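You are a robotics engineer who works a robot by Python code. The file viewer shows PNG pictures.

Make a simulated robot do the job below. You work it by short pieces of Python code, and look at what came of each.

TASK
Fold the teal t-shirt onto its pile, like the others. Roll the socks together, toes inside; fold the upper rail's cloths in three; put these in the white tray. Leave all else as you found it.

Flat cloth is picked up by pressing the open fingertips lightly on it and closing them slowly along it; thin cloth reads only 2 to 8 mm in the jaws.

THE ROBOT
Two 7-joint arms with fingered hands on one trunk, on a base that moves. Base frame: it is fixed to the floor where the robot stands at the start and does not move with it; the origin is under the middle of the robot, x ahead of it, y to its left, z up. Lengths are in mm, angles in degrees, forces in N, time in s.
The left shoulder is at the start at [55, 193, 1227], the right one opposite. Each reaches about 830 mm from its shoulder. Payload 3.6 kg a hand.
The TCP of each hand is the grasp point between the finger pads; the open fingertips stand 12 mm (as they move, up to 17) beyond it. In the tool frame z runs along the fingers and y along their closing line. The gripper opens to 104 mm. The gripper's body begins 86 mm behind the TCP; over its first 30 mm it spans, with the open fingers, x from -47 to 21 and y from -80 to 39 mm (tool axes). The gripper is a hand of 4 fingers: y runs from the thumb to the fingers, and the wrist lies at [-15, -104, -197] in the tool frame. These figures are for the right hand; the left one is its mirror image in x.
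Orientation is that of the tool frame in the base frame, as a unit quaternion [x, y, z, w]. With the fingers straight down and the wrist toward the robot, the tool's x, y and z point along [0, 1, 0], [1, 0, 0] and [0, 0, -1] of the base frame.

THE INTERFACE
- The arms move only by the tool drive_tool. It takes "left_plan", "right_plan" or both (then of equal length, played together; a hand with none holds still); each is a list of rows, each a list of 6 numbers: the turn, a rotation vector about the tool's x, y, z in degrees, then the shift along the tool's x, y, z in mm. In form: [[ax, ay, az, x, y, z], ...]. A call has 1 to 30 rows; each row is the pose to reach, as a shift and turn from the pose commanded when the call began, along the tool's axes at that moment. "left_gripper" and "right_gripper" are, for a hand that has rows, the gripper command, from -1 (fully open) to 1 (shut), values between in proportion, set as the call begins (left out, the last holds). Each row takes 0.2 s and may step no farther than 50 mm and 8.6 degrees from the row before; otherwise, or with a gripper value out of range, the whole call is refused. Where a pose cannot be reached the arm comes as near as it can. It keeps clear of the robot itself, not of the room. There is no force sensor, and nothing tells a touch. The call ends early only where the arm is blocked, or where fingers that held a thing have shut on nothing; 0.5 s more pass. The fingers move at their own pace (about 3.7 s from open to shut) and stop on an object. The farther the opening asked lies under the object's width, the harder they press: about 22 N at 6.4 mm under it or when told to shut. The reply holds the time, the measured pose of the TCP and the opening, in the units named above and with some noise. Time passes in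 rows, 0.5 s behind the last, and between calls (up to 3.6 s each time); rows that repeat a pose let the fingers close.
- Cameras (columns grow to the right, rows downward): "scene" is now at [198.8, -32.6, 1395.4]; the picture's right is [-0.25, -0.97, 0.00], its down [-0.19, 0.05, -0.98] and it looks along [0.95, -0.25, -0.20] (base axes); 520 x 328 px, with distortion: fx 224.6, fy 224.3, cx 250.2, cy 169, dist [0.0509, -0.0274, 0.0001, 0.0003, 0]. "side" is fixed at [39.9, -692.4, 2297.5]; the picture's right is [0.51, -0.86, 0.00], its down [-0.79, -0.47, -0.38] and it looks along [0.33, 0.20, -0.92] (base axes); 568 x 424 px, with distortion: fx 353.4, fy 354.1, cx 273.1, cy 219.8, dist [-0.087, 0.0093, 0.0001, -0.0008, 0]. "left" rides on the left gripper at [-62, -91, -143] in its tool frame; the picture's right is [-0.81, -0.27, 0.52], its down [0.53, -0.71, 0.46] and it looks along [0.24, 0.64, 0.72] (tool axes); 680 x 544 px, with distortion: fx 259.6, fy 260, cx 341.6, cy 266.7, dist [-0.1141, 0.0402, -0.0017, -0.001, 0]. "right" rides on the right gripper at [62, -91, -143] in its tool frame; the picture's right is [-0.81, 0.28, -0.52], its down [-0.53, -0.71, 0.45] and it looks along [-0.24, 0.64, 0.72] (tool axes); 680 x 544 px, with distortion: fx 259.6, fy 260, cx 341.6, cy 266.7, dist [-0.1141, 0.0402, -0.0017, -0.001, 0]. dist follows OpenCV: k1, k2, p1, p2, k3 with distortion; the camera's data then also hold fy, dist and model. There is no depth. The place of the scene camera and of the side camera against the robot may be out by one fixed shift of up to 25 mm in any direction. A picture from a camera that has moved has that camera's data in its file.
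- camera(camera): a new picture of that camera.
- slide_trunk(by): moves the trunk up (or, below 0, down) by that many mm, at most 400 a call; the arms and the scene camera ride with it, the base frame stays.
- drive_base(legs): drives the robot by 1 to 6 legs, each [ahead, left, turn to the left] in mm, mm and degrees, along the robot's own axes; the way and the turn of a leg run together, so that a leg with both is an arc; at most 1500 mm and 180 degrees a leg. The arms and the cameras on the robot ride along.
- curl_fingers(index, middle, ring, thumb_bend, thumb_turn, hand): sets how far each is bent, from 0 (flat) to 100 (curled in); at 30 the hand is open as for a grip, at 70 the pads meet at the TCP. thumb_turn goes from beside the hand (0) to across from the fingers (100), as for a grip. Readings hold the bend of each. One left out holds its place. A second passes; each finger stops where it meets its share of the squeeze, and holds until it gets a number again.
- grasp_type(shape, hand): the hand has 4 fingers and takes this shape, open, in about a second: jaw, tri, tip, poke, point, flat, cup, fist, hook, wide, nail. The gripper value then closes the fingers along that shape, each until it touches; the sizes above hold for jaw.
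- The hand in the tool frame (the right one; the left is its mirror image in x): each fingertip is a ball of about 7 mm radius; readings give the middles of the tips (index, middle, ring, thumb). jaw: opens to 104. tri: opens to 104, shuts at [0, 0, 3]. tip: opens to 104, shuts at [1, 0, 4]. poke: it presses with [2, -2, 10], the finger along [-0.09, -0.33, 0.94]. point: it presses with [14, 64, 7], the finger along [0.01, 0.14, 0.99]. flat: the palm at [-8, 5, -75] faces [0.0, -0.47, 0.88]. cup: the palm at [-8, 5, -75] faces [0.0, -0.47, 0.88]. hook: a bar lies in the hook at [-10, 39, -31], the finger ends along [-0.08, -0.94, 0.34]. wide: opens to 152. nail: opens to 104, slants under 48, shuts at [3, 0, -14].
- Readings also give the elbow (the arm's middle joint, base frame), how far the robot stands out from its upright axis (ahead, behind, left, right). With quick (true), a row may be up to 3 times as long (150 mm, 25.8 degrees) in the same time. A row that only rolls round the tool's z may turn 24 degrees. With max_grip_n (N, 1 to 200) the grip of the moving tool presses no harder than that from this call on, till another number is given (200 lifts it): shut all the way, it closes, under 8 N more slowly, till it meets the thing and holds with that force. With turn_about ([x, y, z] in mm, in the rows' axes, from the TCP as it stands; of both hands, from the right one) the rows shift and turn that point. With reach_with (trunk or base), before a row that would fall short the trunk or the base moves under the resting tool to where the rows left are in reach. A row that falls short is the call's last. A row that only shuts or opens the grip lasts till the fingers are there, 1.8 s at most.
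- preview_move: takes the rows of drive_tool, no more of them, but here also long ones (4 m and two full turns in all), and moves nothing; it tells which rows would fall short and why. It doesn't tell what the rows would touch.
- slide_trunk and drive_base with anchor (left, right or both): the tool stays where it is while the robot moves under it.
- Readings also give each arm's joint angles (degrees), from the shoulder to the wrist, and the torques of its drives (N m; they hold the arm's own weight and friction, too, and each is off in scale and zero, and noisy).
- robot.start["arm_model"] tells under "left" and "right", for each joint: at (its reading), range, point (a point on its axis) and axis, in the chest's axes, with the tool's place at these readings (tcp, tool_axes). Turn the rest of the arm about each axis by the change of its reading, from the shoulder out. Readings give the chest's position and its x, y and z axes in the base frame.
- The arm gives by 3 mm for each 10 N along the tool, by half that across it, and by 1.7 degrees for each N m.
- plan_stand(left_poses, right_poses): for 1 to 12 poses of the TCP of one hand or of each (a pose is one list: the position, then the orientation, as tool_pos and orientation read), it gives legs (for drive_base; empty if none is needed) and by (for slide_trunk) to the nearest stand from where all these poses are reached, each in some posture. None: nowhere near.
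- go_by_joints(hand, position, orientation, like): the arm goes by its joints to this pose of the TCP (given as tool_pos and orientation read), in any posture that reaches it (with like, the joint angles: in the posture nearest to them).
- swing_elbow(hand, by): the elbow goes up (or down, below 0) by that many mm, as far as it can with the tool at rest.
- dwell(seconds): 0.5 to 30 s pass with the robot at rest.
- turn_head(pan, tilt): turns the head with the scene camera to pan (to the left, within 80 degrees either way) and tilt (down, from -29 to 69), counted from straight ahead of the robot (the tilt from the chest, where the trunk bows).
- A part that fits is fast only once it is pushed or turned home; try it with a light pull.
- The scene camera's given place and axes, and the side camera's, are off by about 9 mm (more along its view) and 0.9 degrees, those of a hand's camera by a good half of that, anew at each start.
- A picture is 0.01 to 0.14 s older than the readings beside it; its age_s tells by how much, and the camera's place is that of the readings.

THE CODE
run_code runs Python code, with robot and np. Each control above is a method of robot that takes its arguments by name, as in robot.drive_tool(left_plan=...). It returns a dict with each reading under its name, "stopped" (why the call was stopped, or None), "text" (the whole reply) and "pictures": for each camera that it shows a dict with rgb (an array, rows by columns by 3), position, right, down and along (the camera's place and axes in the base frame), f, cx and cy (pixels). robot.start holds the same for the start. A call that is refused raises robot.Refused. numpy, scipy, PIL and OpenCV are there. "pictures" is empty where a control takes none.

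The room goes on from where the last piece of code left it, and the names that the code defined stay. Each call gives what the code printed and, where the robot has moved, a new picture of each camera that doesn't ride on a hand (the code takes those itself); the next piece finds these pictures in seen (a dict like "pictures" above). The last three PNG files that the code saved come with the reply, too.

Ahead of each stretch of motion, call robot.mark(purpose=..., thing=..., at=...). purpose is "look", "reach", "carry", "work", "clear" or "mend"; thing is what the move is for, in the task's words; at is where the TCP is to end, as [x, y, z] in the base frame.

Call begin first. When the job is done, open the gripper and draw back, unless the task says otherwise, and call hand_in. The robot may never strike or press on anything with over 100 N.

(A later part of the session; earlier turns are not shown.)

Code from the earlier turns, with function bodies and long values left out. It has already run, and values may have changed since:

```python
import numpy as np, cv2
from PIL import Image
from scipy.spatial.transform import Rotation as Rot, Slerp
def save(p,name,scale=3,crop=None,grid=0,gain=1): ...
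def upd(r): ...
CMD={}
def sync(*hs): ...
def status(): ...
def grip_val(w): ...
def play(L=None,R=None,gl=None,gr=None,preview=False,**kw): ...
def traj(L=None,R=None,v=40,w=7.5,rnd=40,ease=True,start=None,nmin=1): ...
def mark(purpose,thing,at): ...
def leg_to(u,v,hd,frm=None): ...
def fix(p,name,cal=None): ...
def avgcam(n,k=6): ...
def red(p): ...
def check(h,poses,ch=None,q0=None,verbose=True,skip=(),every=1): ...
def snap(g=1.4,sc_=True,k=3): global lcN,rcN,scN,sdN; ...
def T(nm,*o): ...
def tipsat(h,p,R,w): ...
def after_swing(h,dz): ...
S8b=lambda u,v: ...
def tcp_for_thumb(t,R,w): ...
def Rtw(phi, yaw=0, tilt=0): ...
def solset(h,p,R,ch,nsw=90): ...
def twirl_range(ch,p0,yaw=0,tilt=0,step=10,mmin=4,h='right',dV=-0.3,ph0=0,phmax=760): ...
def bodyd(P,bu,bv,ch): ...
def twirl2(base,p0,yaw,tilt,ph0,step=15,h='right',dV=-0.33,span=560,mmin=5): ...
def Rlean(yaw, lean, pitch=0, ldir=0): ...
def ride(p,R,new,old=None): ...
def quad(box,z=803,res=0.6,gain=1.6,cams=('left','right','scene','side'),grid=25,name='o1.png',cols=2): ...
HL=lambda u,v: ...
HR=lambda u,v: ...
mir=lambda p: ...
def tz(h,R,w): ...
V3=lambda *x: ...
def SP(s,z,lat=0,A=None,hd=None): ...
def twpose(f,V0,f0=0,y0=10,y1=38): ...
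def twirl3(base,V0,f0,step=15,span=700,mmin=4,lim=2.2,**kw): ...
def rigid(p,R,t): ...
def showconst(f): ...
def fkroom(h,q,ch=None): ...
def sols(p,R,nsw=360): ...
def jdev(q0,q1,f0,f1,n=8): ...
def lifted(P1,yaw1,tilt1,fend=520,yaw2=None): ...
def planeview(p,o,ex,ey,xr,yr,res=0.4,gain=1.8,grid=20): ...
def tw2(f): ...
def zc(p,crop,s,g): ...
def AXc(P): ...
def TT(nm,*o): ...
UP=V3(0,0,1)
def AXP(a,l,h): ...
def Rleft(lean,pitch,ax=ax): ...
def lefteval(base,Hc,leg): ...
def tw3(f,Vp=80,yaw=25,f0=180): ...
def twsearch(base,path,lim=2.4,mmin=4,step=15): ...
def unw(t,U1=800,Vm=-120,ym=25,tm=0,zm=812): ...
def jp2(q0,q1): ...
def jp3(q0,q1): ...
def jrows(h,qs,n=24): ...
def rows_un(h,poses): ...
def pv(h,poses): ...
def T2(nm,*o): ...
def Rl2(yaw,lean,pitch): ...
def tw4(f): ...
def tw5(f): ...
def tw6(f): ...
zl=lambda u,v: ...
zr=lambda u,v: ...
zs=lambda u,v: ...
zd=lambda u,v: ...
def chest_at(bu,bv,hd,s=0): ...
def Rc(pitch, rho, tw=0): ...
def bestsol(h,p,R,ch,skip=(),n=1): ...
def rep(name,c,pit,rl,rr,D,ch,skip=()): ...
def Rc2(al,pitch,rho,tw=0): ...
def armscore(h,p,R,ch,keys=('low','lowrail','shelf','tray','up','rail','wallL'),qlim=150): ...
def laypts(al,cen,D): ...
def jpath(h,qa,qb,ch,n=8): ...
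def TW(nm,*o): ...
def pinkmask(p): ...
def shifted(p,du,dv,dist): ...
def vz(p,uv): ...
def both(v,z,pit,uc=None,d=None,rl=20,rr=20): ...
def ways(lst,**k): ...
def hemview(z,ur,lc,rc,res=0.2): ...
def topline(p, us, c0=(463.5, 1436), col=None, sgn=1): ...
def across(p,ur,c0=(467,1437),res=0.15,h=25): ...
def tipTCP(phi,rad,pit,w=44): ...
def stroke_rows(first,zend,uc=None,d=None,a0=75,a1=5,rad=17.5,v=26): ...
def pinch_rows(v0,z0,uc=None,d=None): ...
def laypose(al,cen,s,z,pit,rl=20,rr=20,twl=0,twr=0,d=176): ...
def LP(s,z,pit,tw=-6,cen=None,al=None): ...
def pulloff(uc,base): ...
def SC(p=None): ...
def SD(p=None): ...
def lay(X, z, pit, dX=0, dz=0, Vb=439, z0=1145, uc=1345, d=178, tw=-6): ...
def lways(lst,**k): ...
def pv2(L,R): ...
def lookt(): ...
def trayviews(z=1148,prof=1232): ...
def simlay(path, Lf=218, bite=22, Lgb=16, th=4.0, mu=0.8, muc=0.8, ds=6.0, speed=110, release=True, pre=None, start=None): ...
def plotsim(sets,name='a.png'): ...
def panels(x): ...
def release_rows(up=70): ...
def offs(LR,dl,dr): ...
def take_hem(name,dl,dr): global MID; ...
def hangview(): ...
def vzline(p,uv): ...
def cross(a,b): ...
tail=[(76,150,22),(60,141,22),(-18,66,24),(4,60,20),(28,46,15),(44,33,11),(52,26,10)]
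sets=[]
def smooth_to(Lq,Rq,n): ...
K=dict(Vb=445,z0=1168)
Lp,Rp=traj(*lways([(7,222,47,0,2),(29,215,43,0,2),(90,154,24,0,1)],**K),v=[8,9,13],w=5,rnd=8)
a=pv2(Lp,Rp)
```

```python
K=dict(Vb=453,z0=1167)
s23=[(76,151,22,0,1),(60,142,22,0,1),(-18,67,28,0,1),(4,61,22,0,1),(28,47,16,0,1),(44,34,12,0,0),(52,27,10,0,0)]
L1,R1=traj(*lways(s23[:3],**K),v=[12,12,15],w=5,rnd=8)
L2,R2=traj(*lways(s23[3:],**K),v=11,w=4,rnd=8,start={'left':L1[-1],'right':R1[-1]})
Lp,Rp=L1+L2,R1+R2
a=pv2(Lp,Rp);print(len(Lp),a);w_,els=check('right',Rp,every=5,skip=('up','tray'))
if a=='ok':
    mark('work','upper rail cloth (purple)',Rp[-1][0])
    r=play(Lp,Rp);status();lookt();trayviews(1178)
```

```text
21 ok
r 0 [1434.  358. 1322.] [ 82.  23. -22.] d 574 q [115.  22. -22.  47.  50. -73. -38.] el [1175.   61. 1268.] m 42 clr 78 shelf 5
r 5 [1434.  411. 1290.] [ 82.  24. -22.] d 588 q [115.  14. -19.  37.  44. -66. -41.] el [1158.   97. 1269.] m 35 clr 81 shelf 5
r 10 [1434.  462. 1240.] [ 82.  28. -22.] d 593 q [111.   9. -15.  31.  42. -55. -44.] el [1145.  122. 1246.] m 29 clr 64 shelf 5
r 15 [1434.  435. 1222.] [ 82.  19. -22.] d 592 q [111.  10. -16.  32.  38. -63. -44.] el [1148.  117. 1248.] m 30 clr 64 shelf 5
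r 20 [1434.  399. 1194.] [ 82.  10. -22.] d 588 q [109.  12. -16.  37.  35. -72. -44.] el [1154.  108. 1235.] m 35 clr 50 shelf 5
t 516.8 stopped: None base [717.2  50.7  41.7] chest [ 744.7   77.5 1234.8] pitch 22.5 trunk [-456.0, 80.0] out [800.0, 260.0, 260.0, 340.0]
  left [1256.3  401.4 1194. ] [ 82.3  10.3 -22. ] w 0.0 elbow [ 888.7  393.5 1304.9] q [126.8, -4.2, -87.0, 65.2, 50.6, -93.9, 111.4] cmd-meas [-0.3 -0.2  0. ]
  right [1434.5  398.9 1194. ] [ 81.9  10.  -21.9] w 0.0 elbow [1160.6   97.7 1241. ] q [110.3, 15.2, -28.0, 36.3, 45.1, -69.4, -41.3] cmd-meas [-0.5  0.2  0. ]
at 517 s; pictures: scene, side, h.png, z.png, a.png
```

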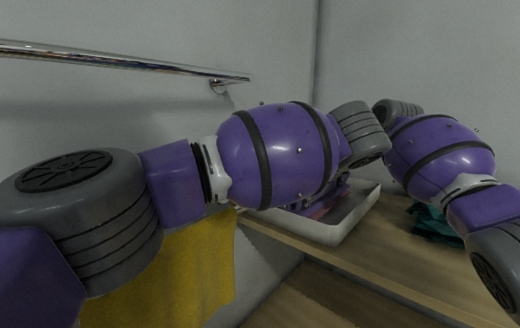

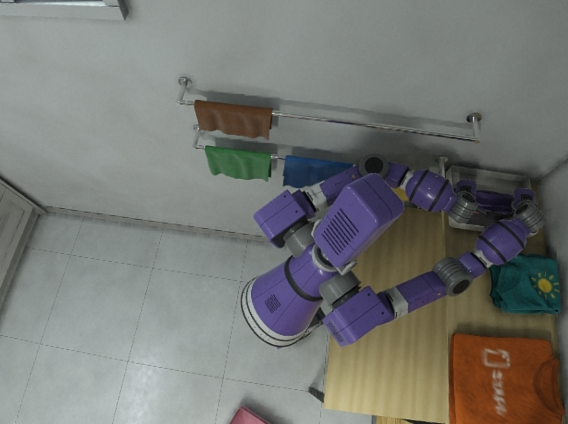

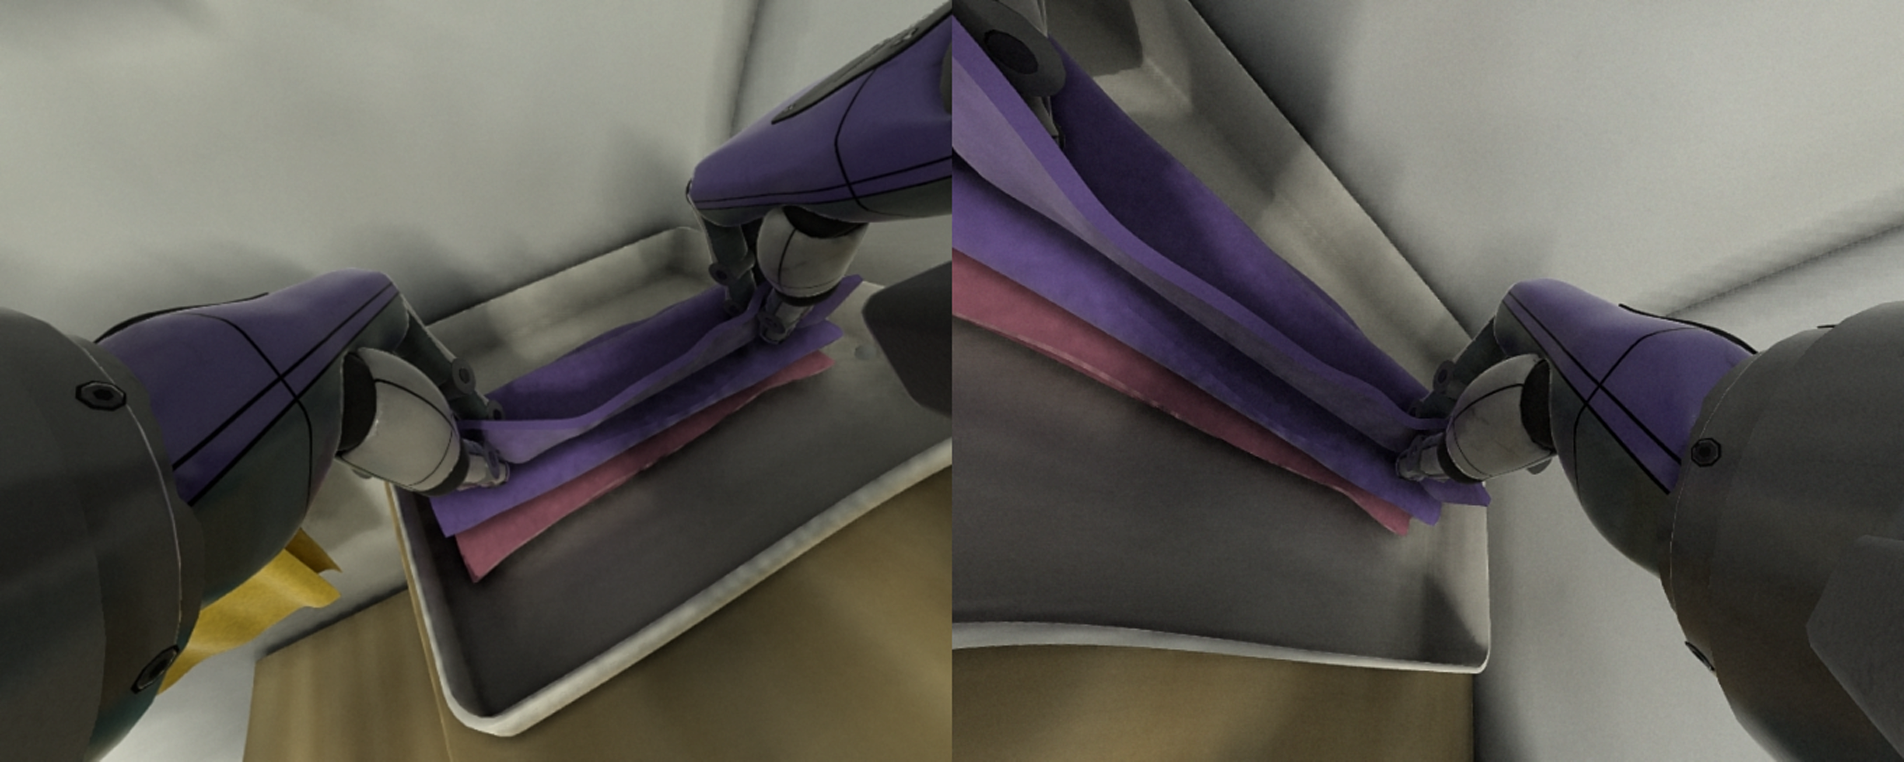

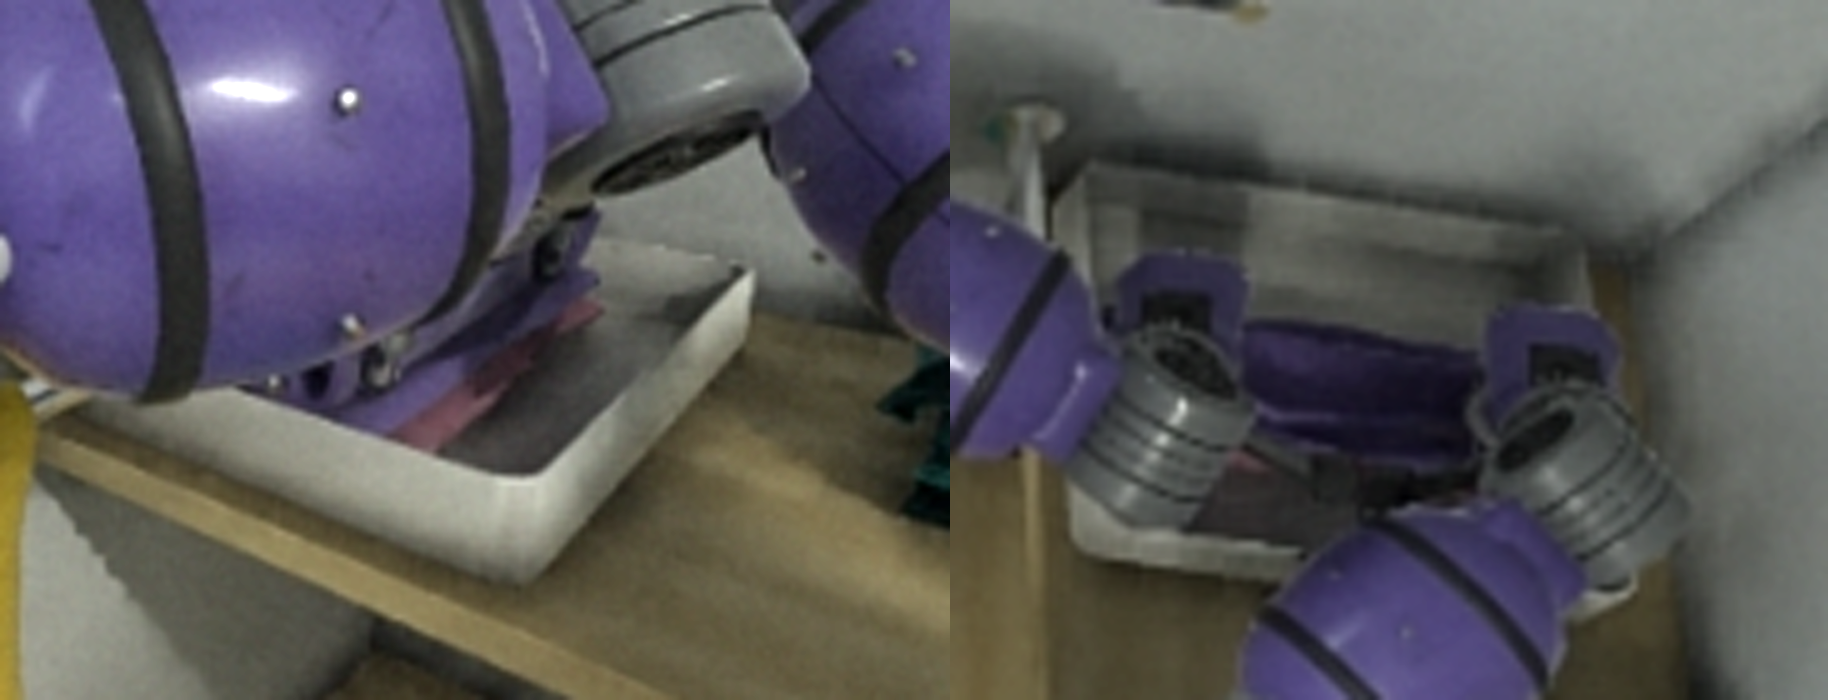

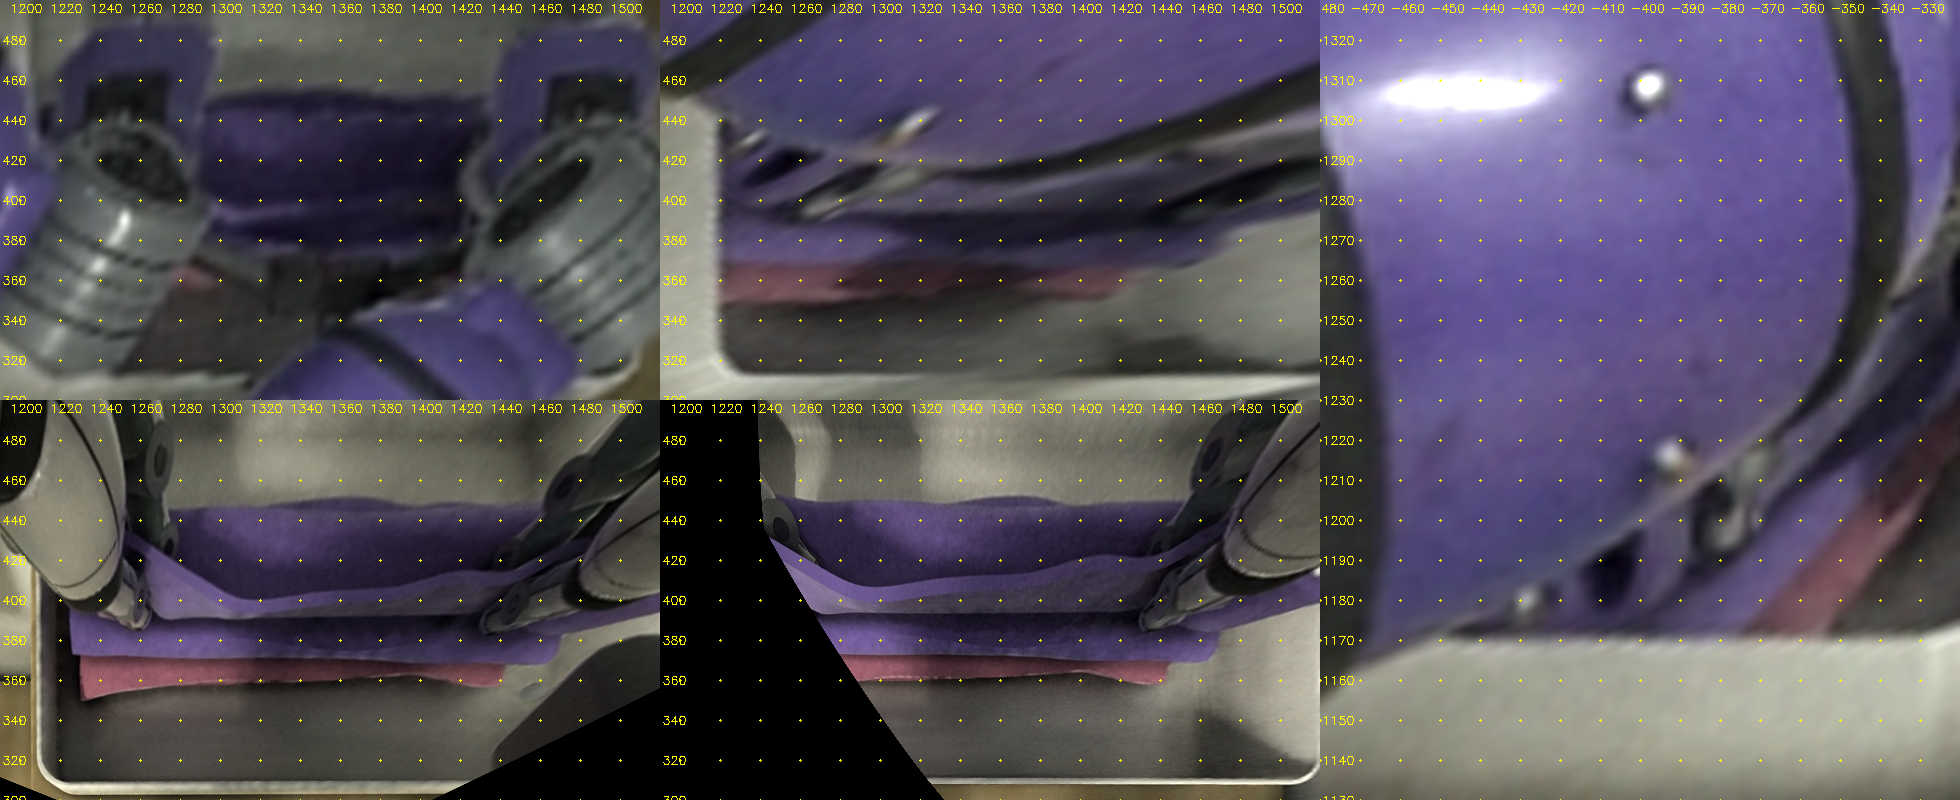

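```python
Lp,Rp=release_rows()
a=pv2(Lp,Rp);print(len(Lp),a)
if a=='ok':
    mark('clear','upper rail cloth (purple)',Rp[-1][0])
    r=play(Lp,Rp,gl=grip_val(44),gr=grip_val(44));status();lookt();trayviews(1180)
```

```text
11 ok
t 519.4 stopped: None base [717.2  50.7  41.7] chest [ 744.7   77.5 1235.1] pitch 22.4 trunk [-456.0, 80.0] out [790.0, 260.0, 260.0, 380.0]
  left [1256.4  373.5 1263.7] [ 81.7  21.9 -20.1] w 44.0 elbow [ 897.3  352.  1343. ] q [135.0, -11.1, -88.9, 61.2, 48.5, -98.7, 107.2] cmd-meas [-0.4 -0.4  0.3]
  right [1434.8  371.4 1263.9] [ 81.5  22.  -20.1] w 42.4 elbow [1176.8   63.8 1231. ] q [107.8, 21.5, -21.2, 50.1, 49.5, -71.6, -37.0] cmd-meas [-0.8 -0.3  0.1]
at 519 s; pictures: scene, side, h.png, z.png, a.png
```

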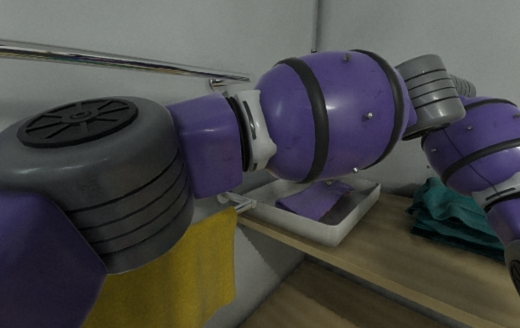

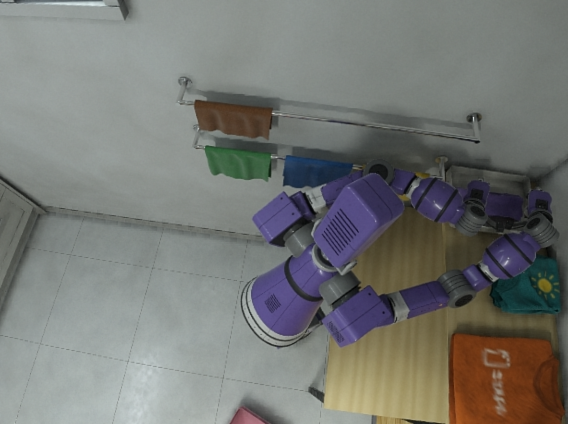

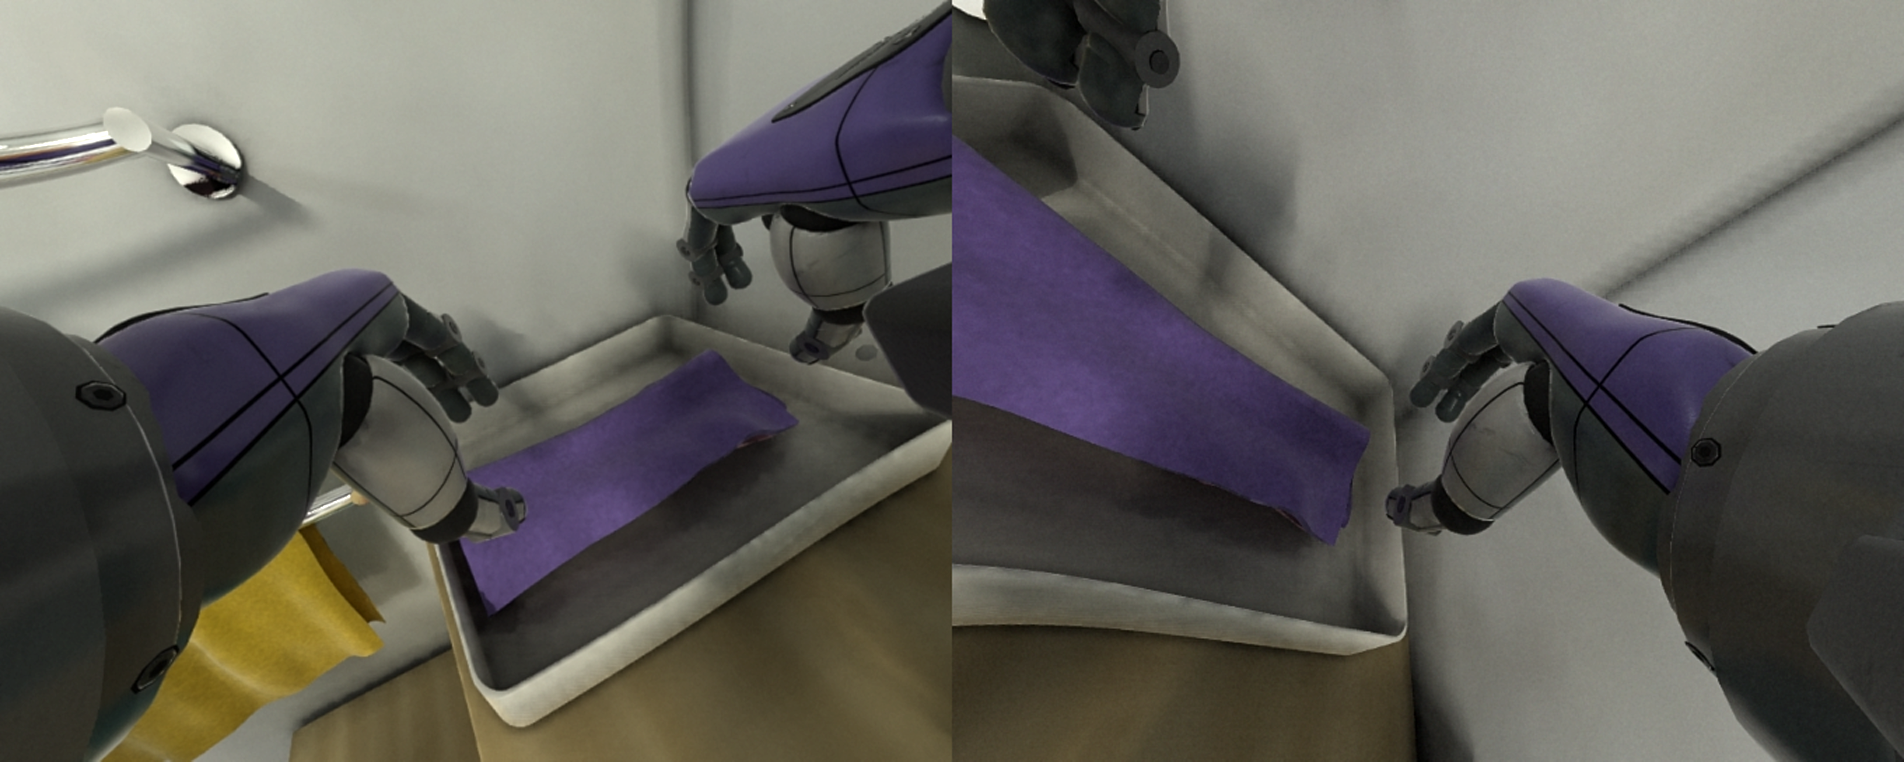

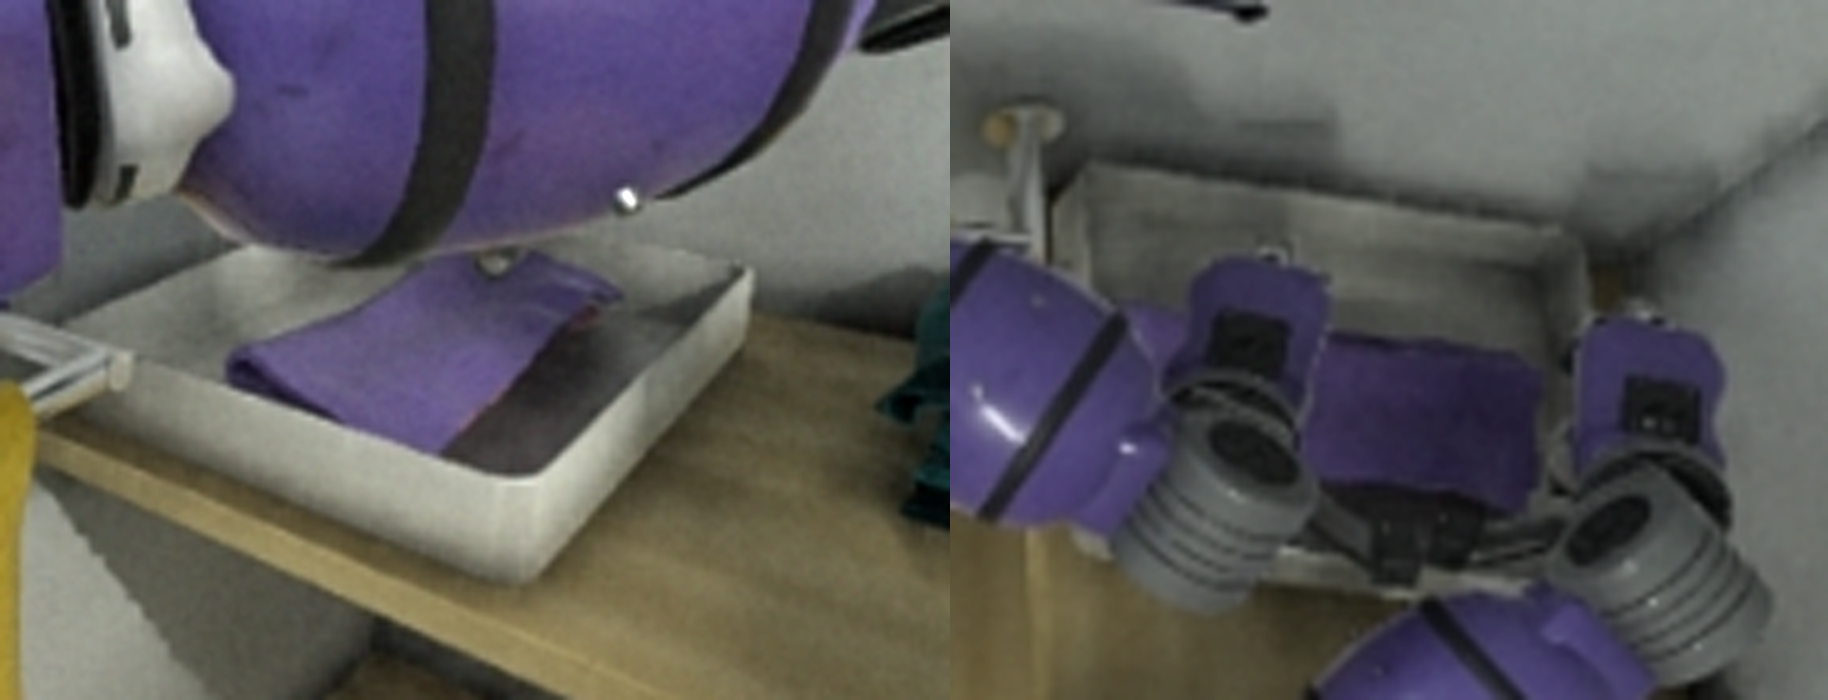

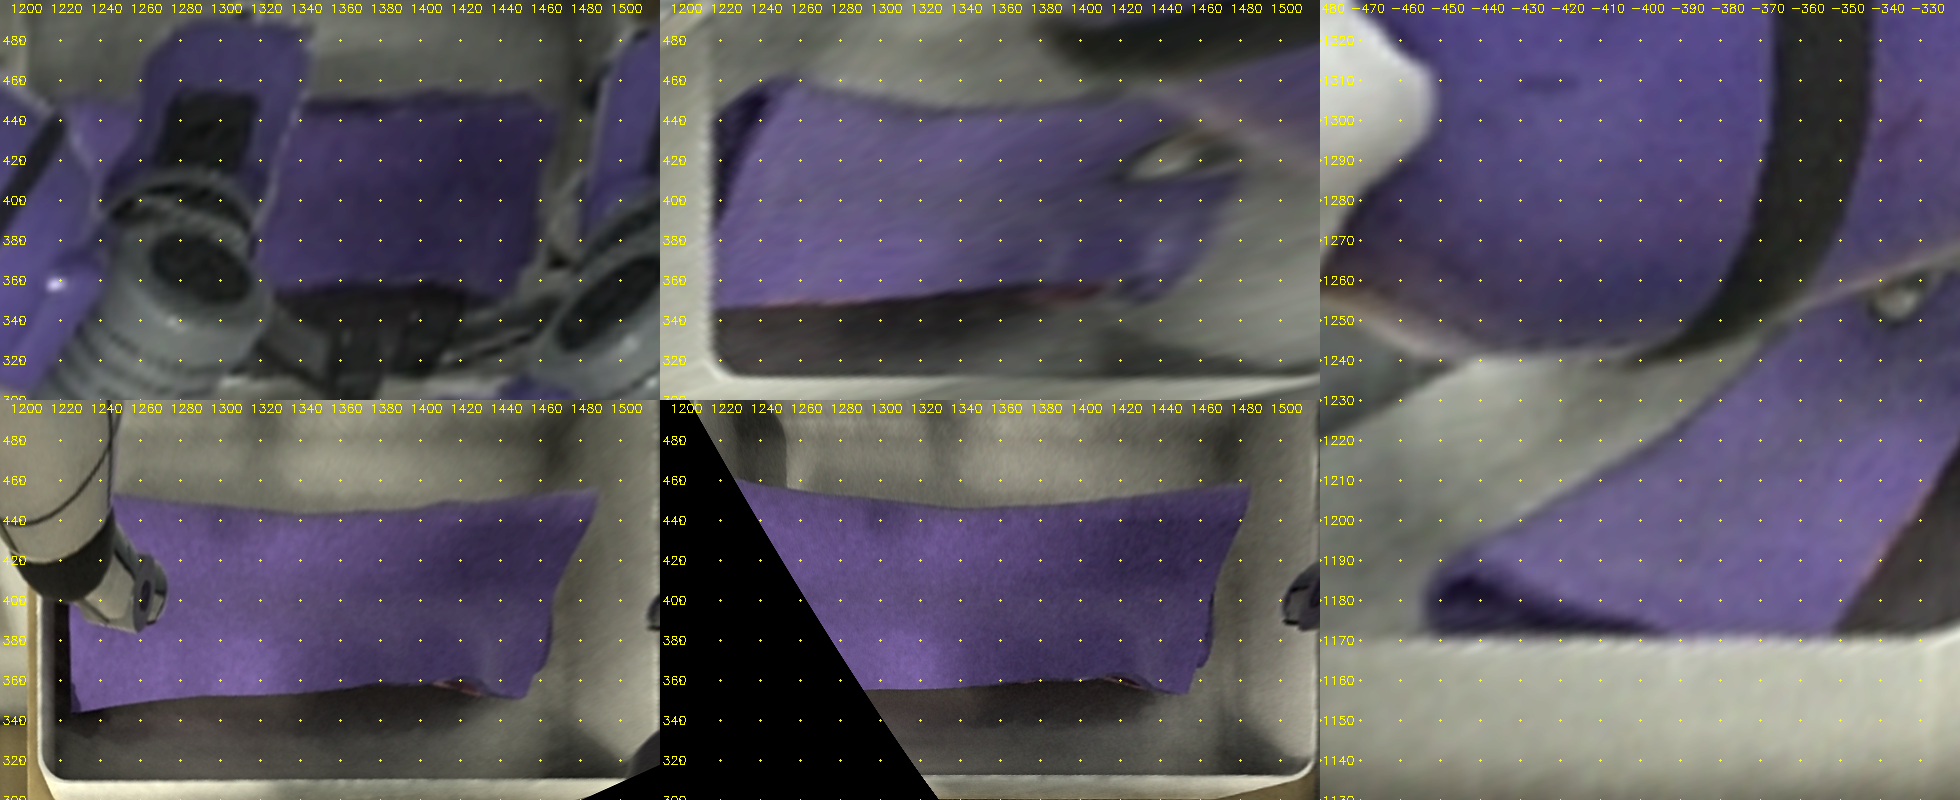

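```python
PURP_DONE=(lcN,rcN,scN,sdN)
UC=433;RB=(UC-420,-110,52)
mark('reach','upper rail cloth (brown)',both(400,1435,78)[1][0])
r=upd(robot.drive_base(legs=[leg_to(*RB)]));sync()
status();snap(k=2)
l7,r7,s7=fix(lcN,'left'),fix(rcN,'right'),SC()
im1=planeview(l7,V3(0,457,0),V3(1,0,0),UP,(UC-155,UC+165),(1300,1470),0.35,1.5,20)
im2=planeview(SD(avgcam('side',6)),V3(0,0,1176),V3(1,0,0),V3(0,1,0),(1190,1510),(320,490),0.35,1.7,20)
A=np.hstack([across(l7,(260,340),(469.5,1437)),across(l7,(540,620),(469.5,1437)),across(s7,(260,340),(469.5,1437))])
top=np.hstack([im1,im2]);A=cv2.resize(A,(top.shape[1],int(A.shape[0]*top.shape[1]/A.shape[1])))
Image.fromarray(np.vstack([top,A])).save('a.png')
```

```text
t 523.8 stopped: None base [  18.3 -111.6   52.3] chest [  37.3  -85.3 1235.2] pitch 22.4 trunk [-456.0, 80.0] out [790.0, 260.0, 260.0, 380.0]
  left [ 484.9  300.5 1264.1] [ 92.4  21.8 -20.2] w 44.0 elbow [ 136.7  212.7 1343. ] q [135.0, -11.1, -88.8, 61.2, 48.5, -98.7, 107.2] cmd-meas [0. 0. 0.]
  right [ 660.4  331.5 1264.4] [ 92.4  21.9 -20.1] w 42.4 elbow [ 464.7  -18.8 1231. ] q [107.8, 21.5, -21.2, 50.2, 49.5, -71.7, -36.9] cmd-meas [0. 0. 0.]
at 524 s; pictures: scene, side, h.png, scene.png, a.png
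```

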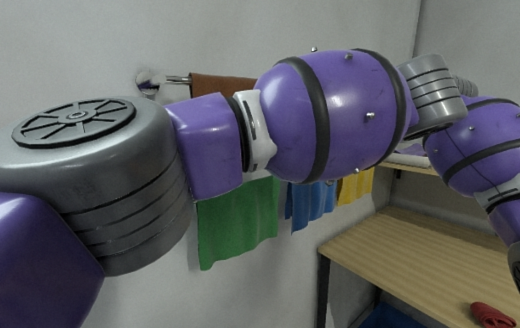

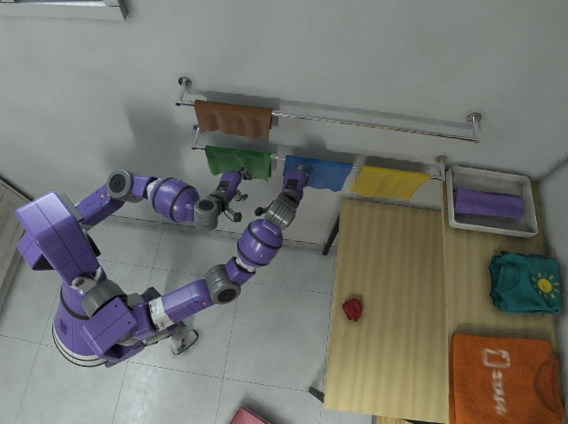

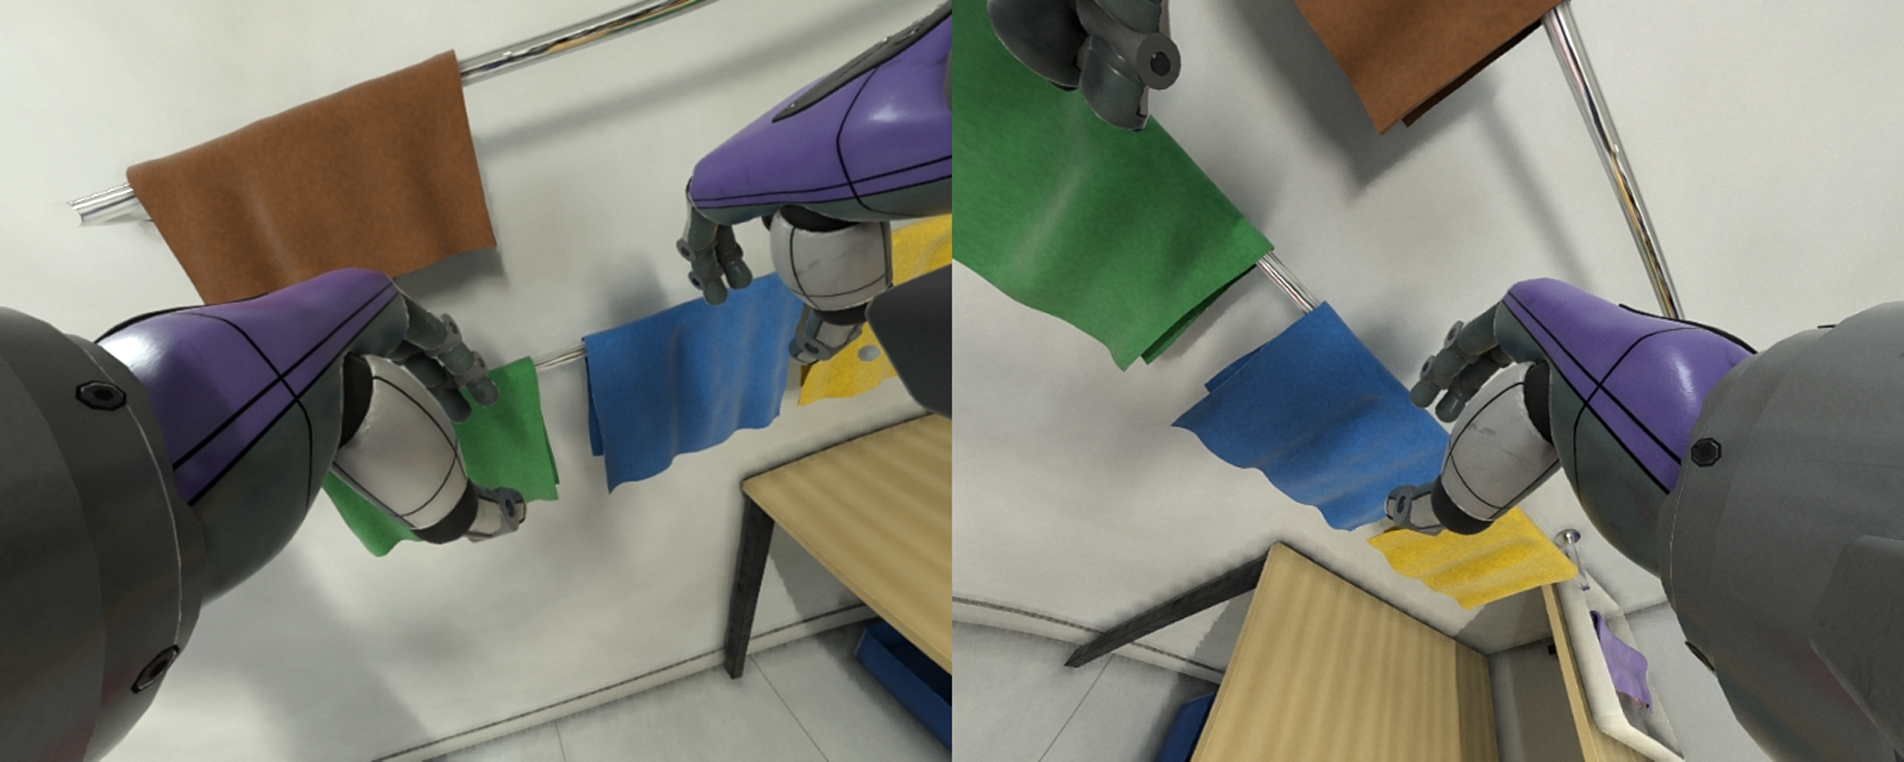

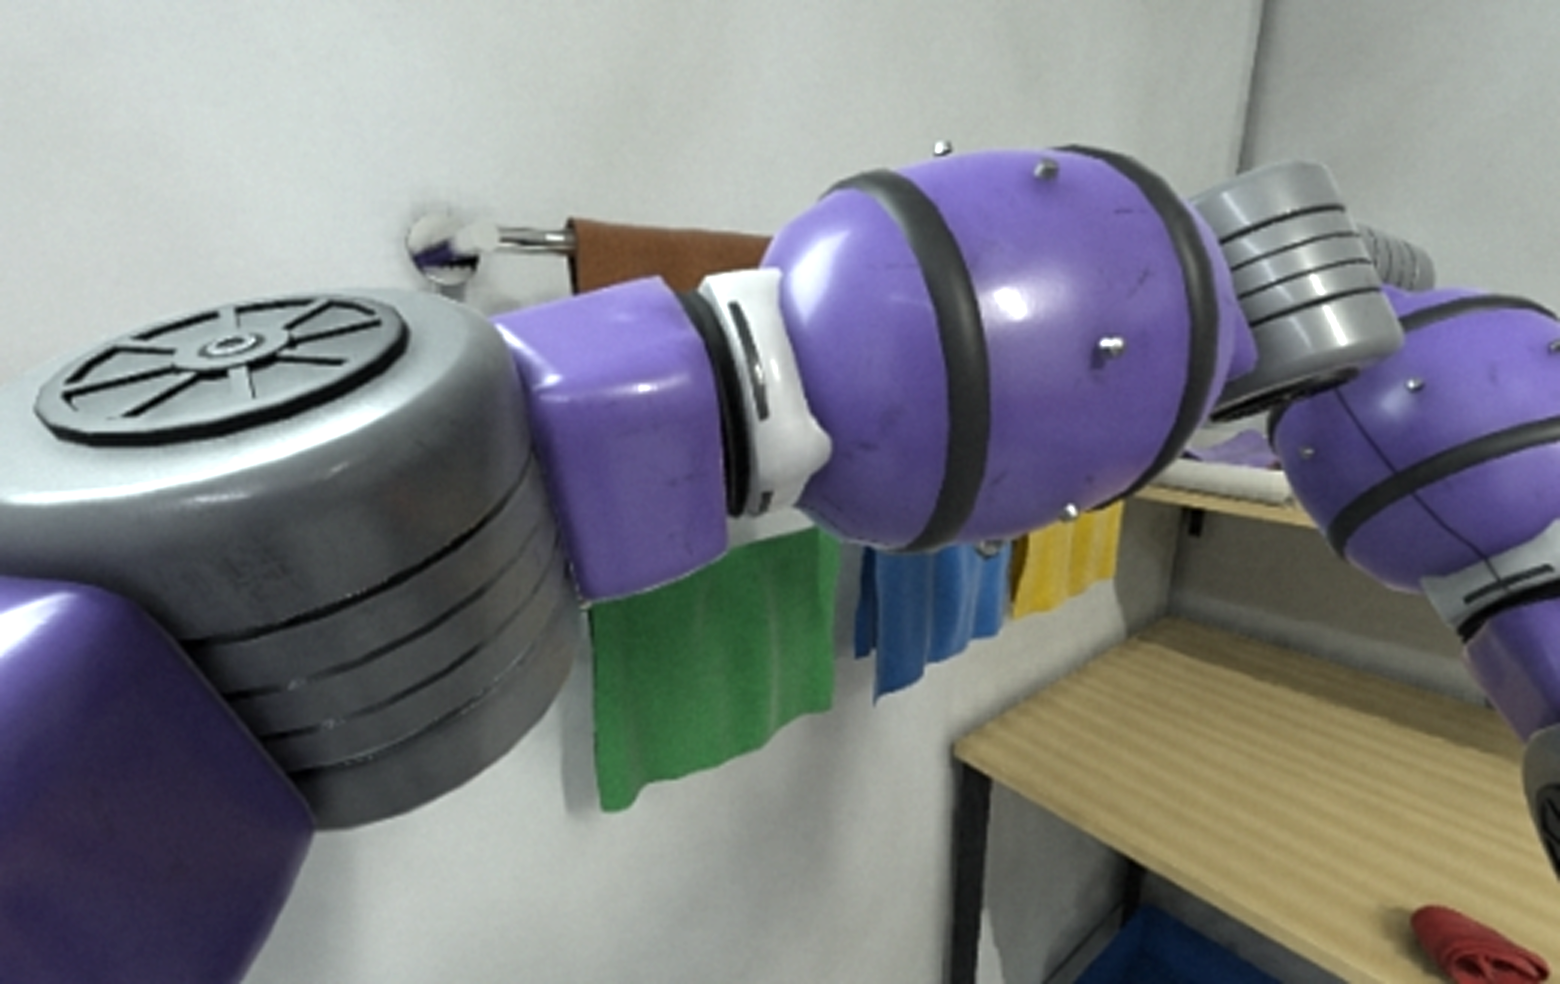

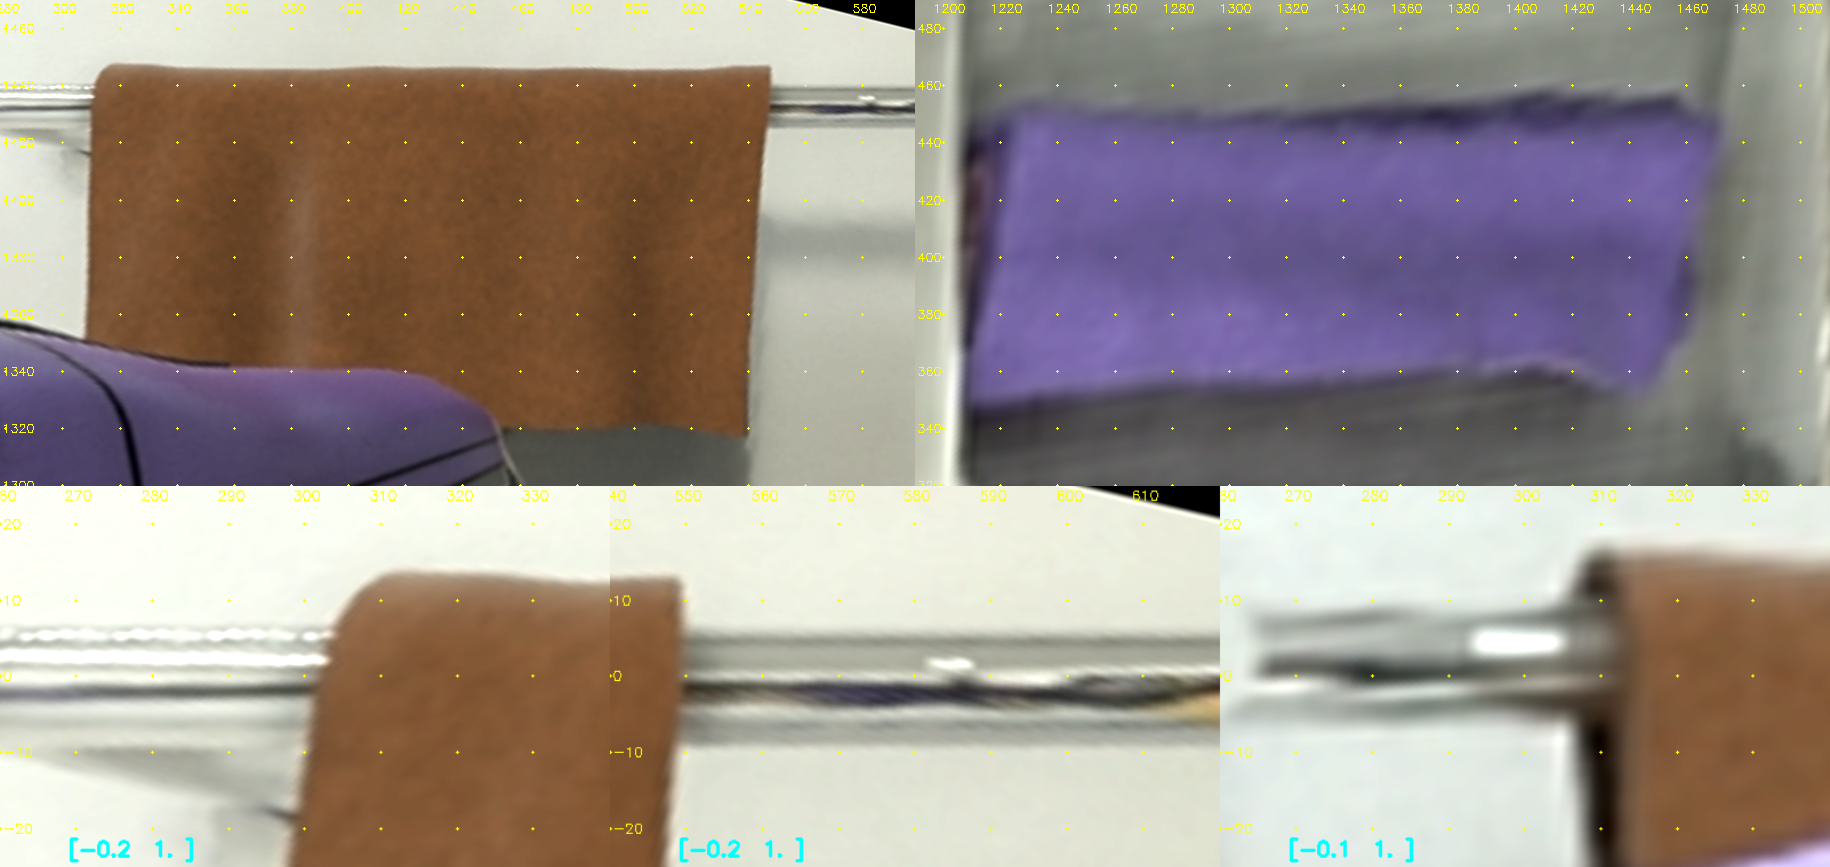

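```python
UC=426.5
Lp,Rp=stroke_rows([(385,1400,66),(422,1436,76)],1302,rad=18.0,v=34,a0=70,a1=8)
a=pv2(Lp,Rp);print(len(Lp),a)
if a=='ok':
    mark('work','upper rail cloth (brown)',Rp[-1][0])
    r=play(Lp,Rp);status();snap(k=1,sc_=False)
    lc4,rc4=fix(lcN,'left'),fix(rcN,'right')
    Image.fromarray(hemview(1294,(UC-137,UC+143),lc4,rc4,0.17)).save('a.png')
    Image.fromarray(planeview(SC(),V3(0,457,0),V3(1,0,0),UP,(UC-145,UC+145),(1270,1460),0.25,1.7,10)).save('b.png')
```

```text
25 ok
t 529.2 stopped: None base [  18.  -111.6   52.3] chest [  37.6  -85.3 1234.9] pitch 22.4 trunk [-456.0, 80.0] out [750.0, 260.0, 350.0, 260.0]
  left [ 338.7  413.8 1301.5] [-90.   60.1 160.2] w 43.7 elbow [  16.5  332.4 1279.1] q [125.7, 18.9, -129.3, 92.0, -50.9, -110.5, 105.1] cmd-meas [-0.2  0.2  0.5]
  right [ 515.1  414.6 1302.1] [-90.1  59.8 160.3] w 44.1 elbow [ 346.8   41.4 1071. ] q [77.3, -3.0, -16.5, 50.9, 21.0, 50.5, 3.0] cmd-meas [-0.6 -0.6 -0.1]
at 529 s; pictures: scene, side, h.png, a.png, b.png
```

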